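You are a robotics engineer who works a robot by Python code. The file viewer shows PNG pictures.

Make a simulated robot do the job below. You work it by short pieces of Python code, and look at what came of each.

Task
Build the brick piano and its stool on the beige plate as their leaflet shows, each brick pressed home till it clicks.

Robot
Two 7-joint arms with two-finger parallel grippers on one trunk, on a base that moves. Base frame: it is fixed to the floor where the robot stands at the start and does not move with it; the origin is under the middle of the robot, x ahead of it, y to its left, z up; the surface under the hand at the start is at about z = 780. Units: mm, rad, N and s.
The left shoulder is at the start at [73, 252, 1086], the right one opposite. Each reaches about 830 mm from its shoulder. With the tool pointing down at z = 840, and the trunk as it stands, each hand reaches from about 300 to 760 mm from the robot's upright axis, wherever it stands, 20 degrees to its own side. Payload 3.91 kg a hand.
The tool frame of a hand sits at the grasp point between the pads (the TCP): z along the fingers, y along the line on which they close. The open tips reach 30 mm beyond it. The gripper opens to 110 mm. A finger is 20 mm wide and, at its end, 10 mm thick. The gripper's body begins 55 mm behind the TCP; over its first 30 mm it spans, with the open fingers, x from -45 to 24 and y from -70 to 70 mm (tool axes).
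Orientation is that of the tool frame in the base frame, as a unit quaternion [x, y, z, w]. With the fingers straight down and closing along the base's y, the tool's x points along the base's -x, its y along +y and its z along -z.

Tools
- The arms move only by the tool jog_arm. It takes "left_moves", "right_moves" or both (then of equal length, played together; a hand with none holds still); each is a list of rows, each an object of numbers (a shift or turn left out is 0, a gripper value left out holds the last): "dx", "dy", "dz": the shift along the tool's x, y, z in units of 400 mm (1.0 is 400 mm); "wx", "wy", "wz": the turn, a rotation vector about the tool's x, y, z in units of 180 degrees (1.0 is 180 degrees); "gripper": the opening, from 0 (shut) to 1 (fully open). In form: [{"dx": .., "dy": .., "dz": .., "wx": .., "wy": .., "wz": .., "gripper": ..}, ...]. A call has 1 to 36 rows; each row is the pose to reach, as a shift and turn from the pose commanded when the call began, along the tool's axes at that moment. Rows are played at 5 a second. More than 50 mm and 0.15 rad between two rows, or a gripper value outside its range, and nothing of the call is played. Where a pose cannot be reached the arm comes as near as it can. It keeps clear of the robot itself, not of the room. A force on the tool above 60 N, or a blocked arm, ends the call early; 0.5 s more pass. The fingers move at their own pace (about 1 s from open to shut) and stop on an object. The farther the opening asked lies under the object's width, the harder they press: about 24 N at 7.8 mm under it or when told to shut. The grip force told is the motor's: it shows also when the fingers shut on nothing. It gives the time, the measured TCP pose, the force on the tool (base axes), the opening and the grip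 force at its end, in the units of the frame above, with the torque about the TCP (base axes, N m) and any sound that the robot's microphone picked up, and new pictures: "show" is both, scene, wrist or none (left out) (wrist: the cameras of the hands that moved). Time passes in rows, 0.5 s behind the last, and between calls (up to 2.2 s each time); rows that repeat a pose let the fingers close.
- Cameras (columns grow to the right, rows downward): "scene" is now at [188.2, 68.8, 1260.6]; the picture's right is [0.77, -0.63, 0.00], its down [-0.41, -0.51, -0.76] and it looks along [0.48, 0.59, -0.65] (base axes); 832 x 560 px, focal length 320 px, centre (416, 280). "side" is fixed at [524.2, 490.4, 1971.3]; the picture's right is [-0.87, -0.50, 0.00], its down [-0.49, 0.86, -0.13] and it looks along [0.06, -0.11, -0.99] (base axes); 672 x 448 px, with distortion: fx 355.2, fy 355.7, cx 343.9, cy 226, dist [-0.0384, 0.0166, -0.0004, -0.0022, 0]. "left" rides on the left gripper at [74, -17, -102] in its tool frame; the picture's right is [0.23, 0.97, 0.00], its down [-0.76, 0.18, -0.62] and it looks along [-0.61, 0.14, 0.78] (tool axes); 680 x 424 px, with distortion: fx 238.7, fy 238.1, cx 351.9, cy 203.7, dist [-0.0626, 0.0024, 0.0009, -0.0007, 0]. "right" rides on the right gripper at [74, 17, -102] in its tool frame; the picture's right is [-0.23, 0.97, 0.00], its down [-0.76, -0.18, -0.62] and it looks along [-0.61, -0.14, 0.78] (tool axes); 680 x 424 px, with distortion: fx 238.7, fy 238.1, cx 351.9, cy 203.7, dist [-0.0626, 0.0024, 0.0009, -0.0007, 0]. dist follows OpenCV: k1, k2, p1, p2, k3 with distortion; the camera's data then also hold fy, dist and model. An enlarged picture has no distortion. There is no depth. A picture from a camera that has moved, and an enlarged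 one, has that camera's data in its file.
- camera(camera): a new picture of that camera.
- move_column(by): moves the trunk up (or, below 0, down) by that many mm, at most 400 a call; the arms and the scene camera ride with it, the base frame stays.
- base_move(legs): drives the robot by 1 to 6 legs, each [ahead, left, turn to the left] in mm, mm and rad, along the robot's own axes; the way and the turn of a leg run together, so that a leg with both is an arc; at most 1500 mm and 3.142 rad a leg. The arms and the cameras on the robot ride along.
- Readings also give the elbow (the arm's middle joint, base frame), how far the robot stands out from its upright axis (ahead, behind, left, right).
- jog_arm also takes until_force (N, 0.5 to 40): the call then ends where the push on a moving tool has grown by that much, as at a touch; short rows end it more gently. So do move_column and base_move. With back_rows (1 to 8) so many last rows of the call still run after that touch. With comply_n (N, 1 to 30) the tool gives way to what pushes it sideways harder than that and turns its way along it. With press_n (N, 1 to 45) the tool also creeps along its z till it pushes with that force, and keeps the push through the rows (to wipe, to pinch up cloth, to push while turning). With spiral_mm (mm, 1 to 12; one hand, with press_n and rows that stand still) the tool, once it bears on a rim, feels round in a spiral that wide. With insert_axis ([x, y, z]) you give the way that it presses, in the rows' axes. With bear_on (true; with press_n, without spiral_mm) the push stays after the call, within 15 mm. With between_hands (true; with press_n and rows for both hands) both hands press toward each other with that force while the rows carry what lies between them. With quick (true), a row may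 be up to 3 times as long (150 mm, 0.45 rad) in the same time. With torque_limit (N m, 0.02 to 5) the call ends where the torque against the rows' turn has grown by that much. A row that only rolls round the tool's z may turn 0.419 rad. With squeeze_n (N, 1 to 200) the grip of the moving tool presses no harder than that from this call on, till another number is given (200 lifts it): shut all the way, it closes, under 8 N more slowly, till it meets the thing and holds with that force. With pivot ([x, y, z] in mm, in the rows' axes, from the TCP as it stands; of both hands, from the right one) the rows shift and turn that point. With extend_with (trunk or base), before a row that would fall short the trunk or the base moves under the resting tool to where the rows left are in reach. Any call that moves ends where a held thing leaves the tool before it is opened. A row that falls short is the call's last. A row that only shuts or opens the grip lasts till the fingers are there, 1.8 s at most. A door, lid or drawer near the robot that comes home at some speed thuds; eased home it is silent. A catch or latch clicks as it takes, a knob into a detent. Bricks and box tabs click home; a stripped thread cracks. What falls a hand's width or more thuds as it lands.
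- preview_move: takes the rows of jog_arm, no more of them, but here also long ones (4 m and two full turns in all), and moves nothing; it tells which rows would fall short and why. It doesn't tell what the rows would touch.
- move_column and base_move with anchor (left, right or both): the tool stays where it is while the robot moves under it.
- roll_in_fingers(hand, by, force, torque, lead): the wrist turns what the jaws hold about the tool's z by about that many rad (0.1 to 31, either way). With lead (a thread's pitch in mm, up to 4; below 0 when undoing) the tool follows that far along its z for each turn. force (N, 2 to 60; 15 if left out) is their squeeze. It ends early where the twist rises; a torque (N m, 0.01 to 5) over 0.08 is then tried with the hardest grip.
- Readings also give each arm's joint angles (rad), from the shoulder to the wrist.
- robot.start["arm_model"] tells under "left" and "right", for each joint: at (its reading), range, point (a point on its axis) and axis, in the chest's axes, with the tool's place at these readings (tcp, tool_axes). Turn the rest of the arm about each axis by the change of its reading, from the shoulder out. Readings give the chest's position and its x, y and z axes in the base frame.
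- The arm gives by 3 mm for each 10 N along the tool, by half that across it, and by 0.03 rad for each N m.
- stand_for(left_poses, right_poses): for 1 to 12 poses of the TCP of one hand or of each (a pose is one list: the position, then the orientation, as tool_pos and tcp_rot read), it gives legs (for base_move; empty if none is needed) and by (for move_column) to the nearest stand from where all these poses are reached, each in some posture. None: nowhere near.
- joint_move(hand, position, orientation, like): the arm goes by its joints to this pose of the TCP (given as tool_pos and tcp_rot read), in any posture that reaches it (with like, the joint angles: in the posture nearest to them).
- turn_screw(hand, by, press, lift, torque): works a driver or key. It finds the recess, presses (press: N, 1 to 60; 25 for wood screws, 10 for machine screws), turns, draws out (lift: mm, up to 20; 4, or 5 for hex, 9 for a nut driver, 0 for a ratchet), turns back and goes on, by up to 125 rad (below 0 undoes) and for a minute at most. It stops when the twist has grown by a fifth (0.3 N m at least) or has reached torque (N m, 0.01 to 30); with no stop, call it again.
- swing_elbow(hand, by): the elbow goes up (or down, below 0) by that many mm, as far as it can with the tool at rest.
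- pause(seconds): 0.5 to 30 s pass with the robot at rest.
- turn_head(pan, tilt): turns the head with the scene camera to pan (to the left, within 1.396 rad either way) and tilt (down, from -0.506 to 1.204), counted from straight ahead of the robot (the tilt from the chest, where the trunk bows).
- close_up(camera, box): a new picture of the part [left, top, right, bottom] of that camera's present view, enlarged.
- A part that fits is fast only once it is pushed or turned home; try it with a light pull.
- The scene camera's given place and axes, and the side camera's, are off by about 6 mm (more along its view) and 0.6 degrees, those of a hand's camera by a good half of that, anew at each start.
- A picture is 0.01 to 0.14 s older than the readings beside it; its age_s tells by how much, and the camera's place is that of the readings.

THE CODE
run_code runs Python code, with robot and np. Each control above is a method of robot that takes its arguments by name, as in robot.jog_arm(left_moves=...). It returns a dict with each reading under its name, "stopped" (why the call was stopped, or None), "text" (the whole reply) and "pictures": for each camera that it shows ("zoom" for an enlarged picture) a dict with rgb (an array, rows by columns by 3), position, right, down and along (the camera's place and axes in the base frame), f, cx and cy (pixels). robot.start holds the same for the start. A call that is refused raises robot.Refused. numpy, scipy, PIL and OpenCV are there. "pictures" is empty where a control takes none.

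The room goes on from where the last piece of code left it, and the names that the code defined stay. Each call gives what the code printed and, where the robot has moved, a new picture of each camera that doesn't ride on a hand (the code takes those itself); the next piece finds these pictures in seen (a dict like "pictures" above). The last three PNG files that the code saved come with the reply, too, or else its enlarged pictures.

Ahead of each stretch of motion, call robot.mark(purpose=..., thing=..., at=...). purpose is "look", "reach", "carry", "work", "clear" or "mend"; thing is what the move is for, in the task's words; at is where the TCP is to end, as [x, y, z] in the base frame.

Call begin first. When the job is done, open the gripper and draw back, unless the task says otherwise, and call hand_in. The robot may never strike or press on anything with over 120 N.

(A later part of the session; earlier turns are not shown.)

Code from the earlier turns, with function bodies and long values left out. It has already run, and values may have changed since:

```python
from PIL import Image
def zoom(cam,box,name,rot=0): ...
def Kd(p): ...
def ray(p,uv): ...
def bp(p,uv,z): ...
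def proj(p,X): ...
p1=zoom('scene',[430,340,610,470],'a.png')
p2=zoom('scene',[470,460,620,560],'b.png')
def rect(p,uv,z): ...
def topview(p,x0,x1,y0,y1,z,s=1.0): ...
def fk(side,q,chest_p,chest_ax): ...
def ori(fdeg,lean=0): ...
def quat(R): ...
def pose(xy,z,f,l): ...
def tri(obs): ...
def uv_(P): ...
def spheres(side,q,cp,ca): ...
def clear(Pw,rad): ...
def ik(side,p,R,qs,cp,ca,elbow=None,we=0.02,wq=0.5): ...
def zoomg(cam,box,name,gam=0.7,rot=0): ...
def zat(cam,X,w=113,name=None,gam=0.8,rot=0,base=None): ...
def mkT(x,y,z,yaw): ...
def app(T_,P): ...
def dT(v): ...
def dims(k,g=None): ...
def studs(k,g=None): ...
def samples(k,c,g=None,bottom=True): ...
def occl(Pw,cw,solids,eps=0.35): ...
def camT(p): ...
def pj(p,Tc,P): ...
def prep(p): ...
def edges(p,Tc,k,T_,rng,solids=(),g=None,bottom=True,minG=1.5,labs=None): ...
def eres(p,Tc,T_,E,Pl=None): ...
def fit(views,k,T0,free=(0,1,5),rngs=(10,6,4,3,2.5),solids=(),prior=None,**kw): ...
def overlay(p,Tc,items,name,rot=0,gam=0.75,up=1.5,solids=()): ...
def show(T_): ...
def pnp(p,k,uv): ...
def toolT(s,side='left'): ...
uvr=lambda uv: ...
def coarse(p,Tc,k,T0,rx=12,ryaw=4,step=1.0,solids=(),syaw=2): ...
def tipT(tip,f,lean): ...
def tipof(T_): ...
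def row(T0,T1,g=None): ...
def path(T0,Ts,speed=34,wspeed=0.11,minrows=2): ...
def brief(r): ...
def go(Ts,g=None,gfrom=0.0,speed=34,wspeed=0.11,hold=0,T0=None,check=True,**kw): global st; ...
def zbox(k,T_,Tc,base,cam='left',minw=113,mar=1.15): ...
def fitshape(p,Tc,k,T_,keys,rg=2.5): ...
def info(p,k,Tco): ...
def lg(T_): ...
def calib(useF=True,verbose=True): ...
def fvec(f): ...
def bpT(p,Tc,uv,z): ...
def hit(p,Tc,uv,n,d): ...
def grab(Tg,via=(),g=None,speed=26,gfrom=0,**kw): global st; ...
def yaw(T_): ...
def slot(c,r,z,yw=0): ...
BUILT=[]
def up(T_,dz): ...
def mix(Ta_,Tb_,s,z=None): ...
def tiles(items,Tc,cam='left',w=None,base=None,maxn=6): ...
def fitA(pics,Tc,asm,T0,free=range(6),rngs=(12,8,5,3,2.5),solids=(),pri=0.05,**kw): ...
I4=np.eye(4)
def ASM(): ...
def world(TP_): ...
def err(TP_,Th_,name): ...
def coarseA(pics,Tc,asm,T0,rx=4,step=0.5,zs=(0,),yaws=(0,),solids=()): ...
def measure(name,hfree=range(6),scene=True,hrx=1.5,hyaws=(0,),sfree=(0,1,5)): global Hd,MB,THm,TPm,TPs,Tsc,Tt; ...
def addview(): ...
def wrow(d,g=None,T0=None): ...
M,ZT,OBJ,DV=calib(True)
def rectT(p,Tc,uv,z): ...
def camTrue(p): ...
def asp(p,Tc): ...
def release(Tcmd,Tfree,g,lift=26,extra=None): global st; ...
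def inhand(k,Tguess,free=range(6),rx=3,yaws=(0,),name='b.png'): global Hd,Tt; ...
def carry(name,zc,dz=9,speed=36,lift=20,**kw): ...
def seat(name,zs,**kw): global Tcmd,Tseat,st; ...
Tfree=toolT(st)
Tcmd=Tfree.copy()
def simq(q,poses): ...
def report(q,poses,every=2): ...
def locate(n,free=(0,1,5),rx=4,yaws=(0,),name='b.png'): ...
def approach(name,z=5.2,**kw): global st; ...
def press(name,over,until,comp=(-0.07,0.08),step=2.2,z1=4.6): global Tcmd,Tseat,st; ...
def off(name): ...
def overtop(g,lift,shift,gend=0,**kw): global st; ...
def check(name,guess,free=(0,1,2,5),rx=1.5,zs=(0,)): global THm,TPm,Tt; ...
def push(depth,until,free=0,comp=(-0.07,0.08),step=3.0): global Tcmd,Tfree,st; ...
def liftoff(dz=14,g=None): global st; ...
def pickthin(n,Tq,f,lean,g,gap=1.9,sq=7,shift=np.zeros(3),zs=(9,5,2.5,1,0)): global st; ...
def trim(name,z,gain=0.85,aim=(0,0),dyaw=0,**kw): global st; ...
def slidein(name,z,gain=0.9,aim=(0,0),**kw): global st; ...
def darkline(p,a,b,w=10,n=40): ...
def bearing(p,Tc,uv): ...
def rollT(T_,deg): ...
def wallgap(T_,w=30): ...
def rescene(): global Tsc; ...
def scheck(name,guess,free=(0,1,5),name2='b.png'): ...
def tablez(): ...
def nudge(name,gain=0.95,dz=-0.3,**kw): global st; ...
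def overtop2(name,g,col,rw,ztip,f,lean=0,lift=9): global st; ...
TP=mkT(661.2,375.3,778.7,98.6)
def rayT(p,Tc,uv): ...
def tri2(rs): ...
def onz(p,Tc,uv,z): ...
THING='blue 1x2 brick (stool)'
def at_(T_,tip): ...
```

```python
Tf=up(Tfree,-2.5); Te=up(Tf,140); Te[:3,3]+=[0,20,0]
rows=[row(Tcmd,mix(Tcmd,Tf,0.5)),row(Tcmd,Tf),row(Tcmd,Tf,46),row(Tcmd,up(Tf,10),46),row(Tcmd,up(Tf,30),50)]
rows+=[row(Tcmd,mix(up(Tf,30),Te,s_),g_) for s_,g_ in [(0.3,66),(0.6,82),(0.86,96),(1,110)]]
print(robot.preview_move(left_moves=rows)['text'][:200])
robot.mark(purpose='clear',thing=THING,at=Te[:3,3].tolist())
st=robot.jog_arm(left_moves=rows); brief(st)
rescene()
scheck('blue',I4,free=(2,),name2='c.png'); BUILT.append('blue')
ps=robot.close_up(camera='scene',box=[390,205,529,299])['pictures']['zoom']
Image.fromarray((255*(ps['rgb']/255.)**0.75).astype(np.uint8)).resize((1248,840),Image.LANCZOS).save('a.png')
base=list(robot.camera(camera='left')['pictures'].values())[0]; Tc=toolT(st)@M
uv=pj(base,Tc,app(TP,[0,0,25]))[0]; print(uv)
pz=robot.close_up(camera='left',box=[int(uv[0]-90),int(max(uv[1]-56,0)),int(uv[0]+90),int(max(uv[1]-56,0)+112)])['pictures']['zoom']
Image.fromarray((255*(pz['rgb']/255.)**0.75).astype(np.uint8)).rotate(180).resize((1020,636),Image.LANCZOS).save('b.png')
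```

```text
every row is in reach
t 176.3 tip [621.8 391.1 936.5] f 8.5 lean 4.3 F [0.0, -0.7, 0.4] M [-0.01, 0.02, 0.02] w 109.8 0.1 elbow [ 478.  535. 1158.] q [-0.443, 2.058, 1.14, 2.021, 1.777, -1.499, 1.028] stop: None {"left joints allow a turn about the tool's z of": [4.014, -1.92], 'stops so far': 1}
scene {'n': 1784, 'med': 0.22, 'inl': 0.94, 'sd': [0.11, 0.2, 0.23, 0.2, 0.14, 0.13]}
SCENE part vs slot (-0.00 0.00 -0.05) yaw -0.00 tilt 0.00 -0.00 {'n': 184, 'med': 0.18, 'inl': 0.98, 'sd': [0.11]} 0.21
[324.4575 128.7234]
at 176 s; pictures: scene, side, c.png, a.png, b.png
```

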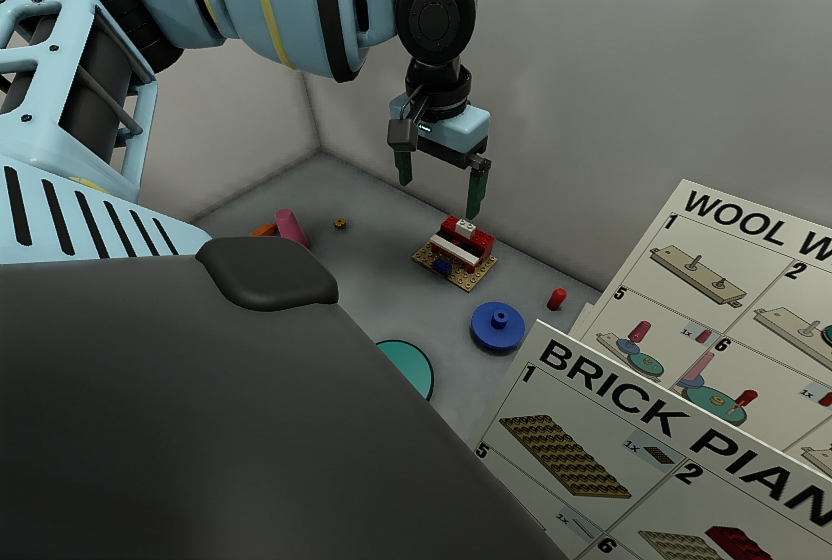

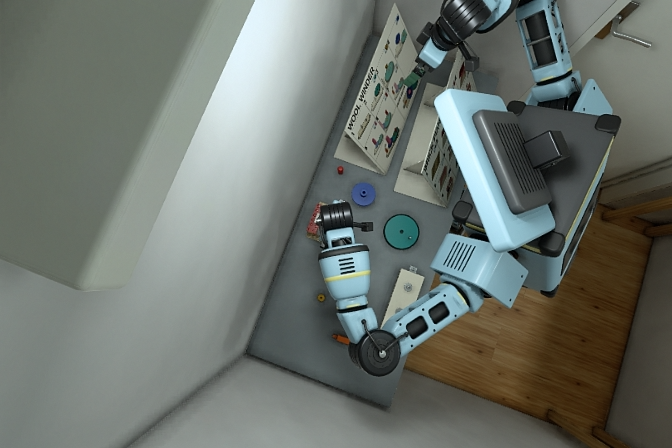

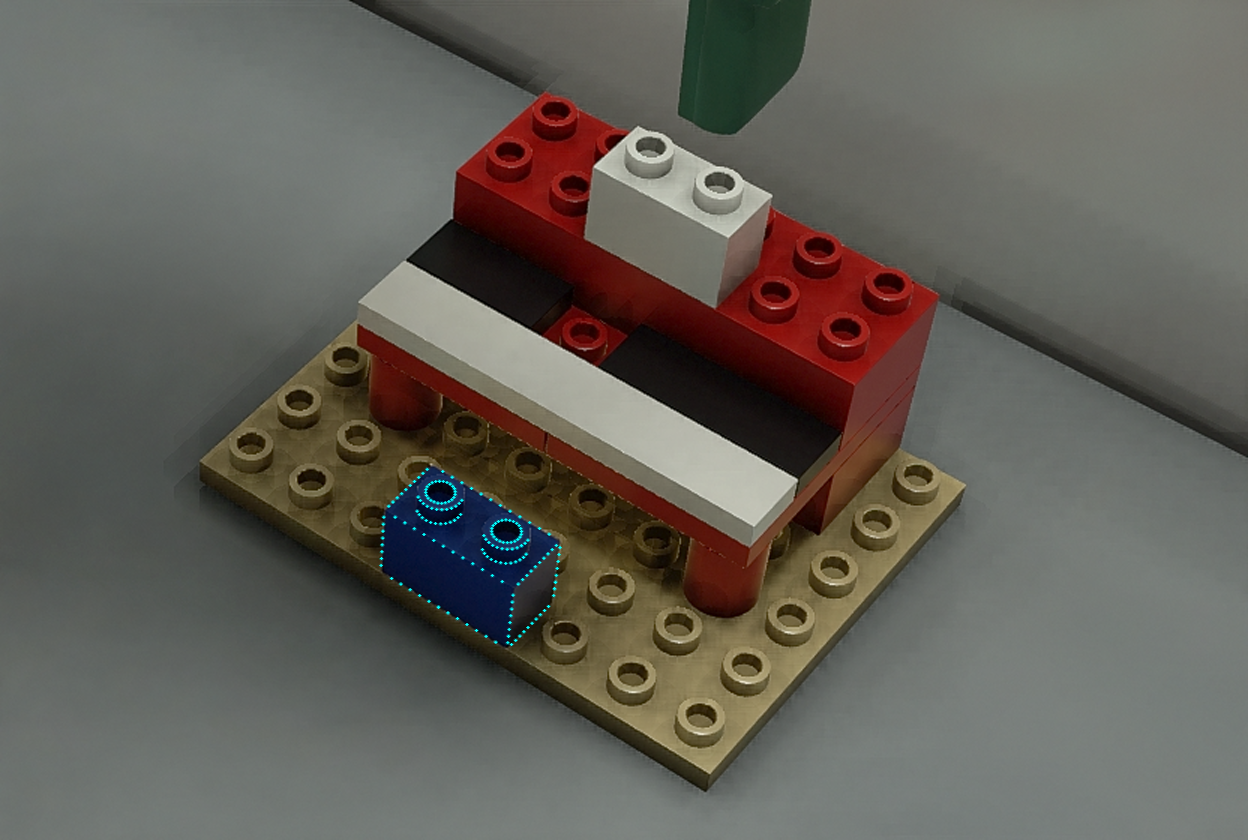

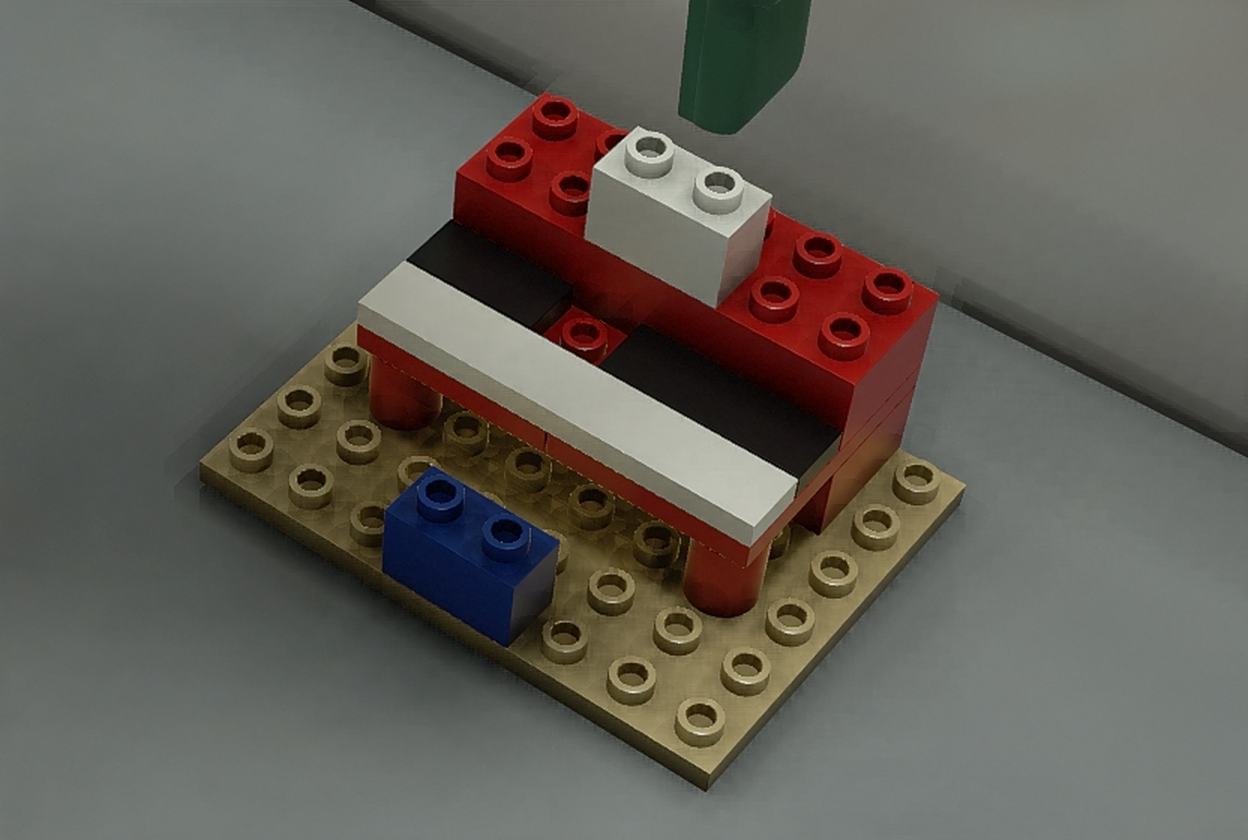

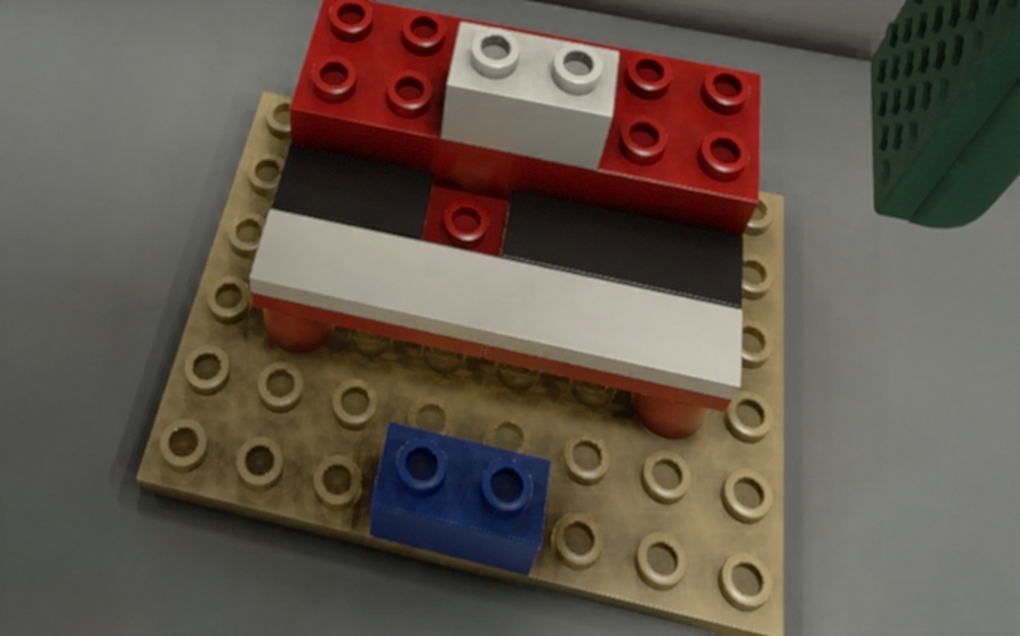

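```python
def desc(o):
    if isinstance(o,dict) and 'rgb' in o: return ('pic',o['rgb'].shape,np.round(o['position']).tolist(),round(o['f']))
    if isinstance(o,dict): return ('dict',list(o)[:12])
    if isinstance(o,(list,tuple)): return ('list',len(o),desc(o[0]) if len(o) else None)
    if isinstance(o,np.ndarray): return ('arr',o.shape)
    return type(o)
for n_ in ['Z1','Z2','Z3','Z4','Zall','Zr','Zc','Zf','p1','p2','p3','zoom','im']: print(n_,desc(globals()[n_]))
import os; print([f_ for f_ in os.listdir('.') if f_.endswith('.png')])
ALL=list(BUILT)
for n_ in ALL:
    BUILT[:]=[b_ for b_ in ALL if b_!=n_]
    try: print(n_,end=' '); scheck(n_,I4,free=(2,),name2='/tmp/x.jpg')
    except Exception as e: print('fail',e)
BUILT[:]=ALL
```

```text
Z1 ('pic', (448, 672, 3), [524.0, 490.0, 1971.0], 2120)
Z2 ('pic', (448, 672, 3), [524.0, 490.0, 1971.0], 2116)
Z3 ('pic', (448, 672, 3), [524.0, 490.0, 1971.0], 1684)
Z4 ('pic', (448, 672, 3), [524.0, 490.0, 1971.0], 2118)
Zall ('pic', (448, 672, 3), [524.0, 490.0, 1971.0], 503)
Zr ('pic', (448, 672, 3), [524.0, 490.0, 1971.0], 1034)
Zc ('pic', (448, 672, 3), [524.0, 490.0, 1971.0], 1049)
Zf ('pic', (448, 672, 3), [524.0, 490.0, 1971.0], 1651)
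p1 ('pic', (560, 832, 3), [228.0, -10.0, 1280.0], 1379)
p2 ('pic', (560, 832, 3), [228.0, -10.0, 1280.0], 1775)
p3 ('pic', (448, 672, 3), [524.0, 490.0, 1971.0], 847)
zoom <class 'function'>
im ('arr', (900, 945, 3))
['a.png', 'c.png', 'b.png']
brickA SCENE part vs slot (0.00 0.00 -0.06) yaw 0.00 tilt 0.00 0.00 {'n': 41, 'med': 0.44, 'inl': 0.98, 'sd': [0.68]} 0.2
legR SCENE part vs slot (-0.00 -0.00 0.20) yaw -0.00 tilt 0.00 -0.00 {'n': 51, 'med': 0.38, 'inl': 0.9, 'sd': [0.26]} 0.19
legL SCENE part vs slot (-0.00 -0.00 0.13) yaw 0.00 tilt 0.00 0.00 {'n': 39, 'med': 0.22, 'inl': 0.9, 'sd': [0.29]} 0.2
pR SCENE part vs slot (0.00 0.00 0.20) yaw -0.00 tilt 0.00 0.00 {'n': 92, 'med': 0.4, 'inl': 0.82, 'sd': [0.19]} 0.19
pL SCENE part vs slot (0.00 -0.00 0.05) yaw 0.00 tilt 0.00 0.00 {'n': 61, 'med': 0.38, 'inl': 0.82, 'sd': [0.25]} 0.2
wt SCENE part vs slot (0.00 0.00 -0.03) yaw 0.00 tilt 0.00 0.00 {'n': 147, 'med': 0.16, 'inl': 0.99, 'sd': [0.1]} 0.21
k3 SCENE part vs slot (-0.00 0.00 -0.25) yaw -0.00 tilt 0.00 -0.00 {'n': 72, 'med': 0.41, 'inl': 0.96, 'sd': [0.26]} 0.2
k2 SCENE part vs slot (0.00 0.00 -0.23) yaw 0.00 tilt 0.00 0.00 {'n': 55, 'med': 0.47, 'inl': 0.96, 'sd': [0.27]} 0.2
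brickB SCENE part vs slot (0.00 -0.00 -0.05) yaw 0.00 tilt 0.00 -0.00 {'n': 291, 'med': 0.21, 'inl': 0.98, 'sd': [0.08]} 0.2
white SCENE part vs slot (0.00 0.00 0.18) yaw -0.00 tilt 0.00 0.00 {'n': 181, 'med': 0.14, 'inl': 1.0, 'sd': [0.09]} 0.19
blue SCENE part vs slot (0.00 0.00 -0.05) yaw -0.00 tilt 0.00 0.00 {'n': 186, 'med': 0.19, 'inl': 0.98, 'sd': [0.11]} 0.21
at 176 s; pictures: 1009_zoom.png, 1010_zoom.png, 1011_zoom.png
```

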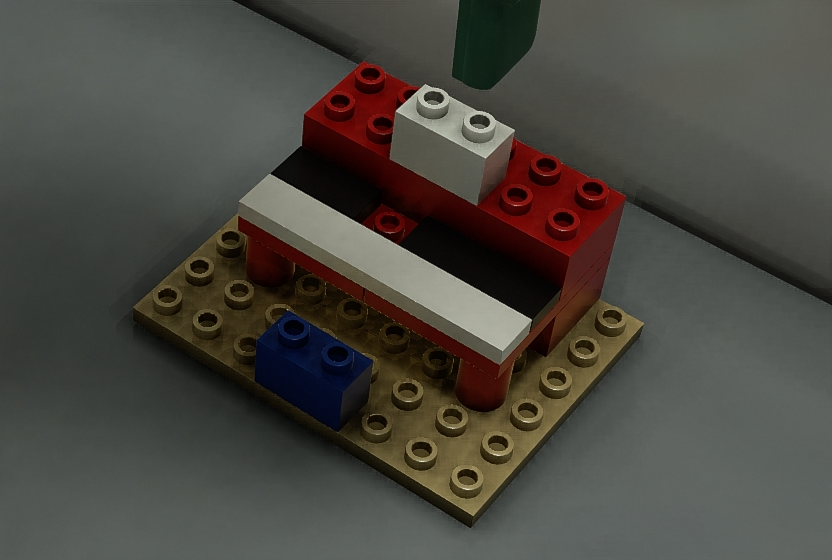

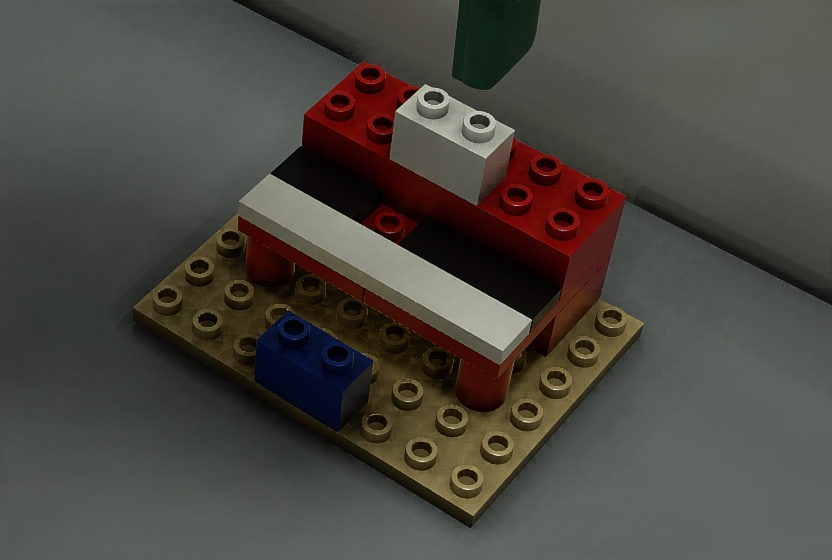

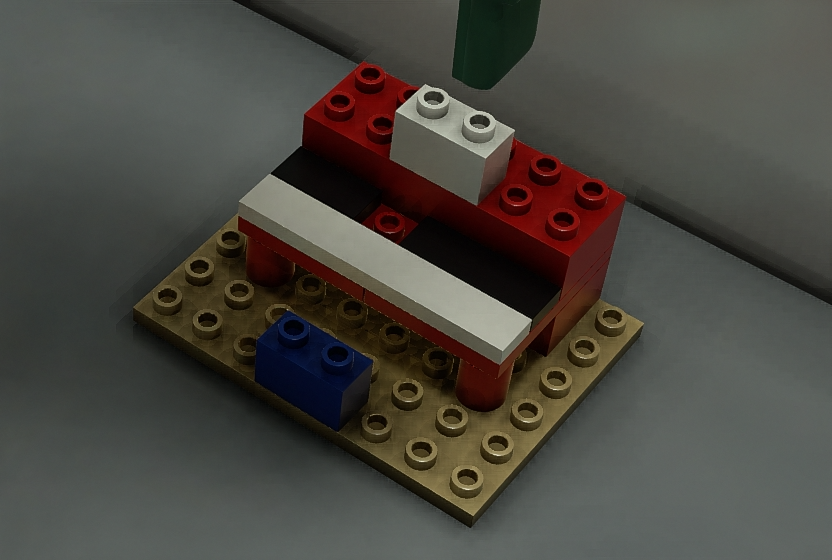

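```python
Image.fromarray(p1['rgb']).save('a.png'); Image.fromarray(p2['rgb']).save('b.png'); Image.fromarray(robot.start['pictures']['scene']['rgb']).save('c.png')
print(st['right_width'],st['left_width'])
```

```text
110.2 109.8
at 176 s; pictures: a.png, b.png, c.png
```

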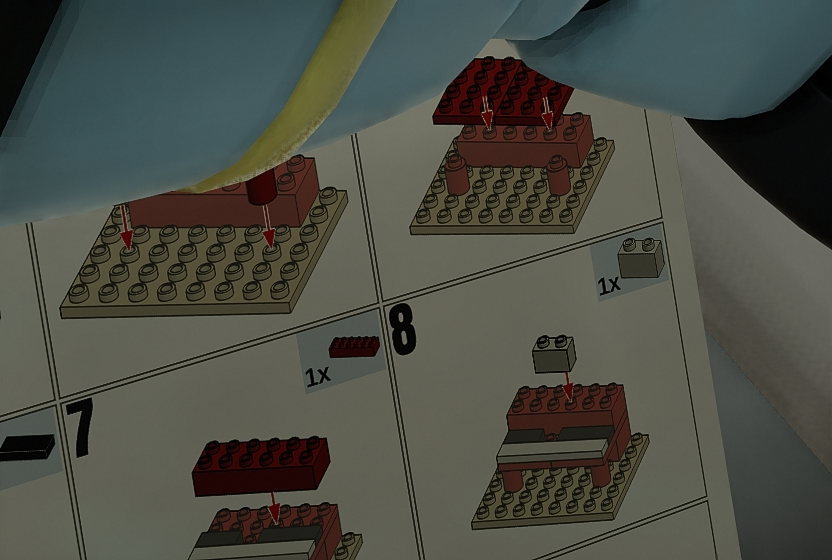

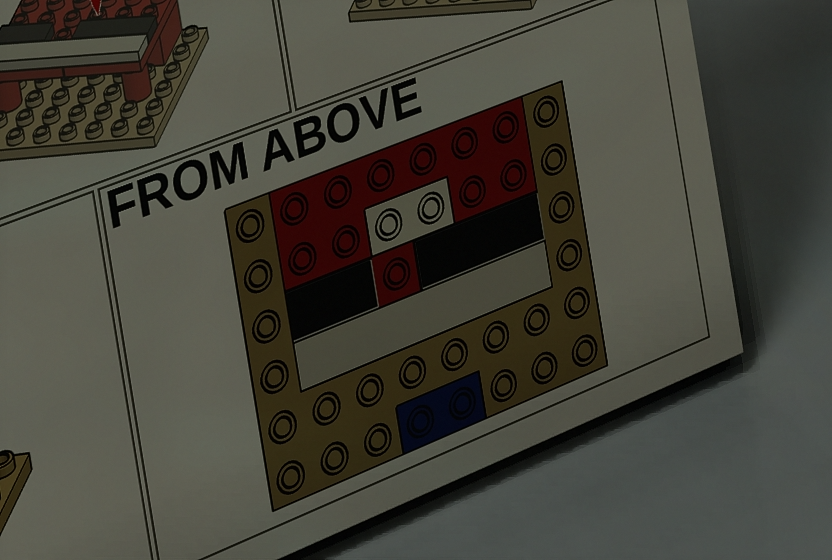

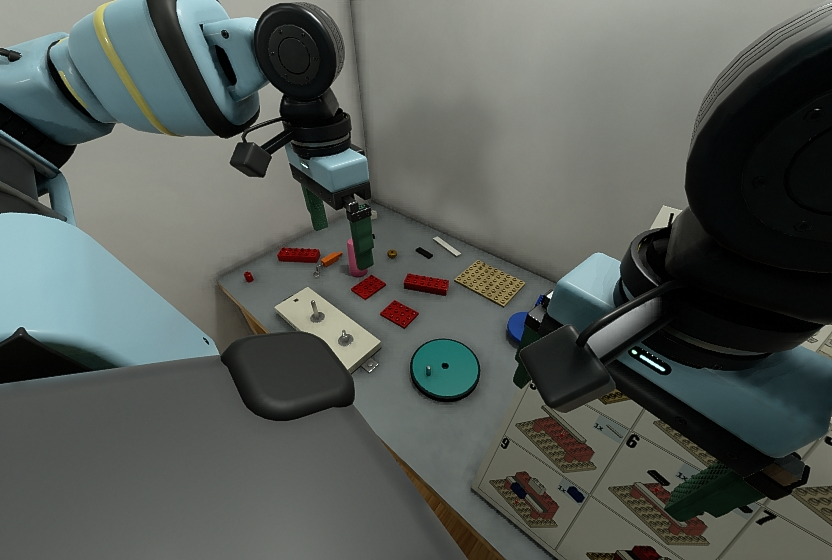

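Request:
hand_in()

```text
Handed in.
```

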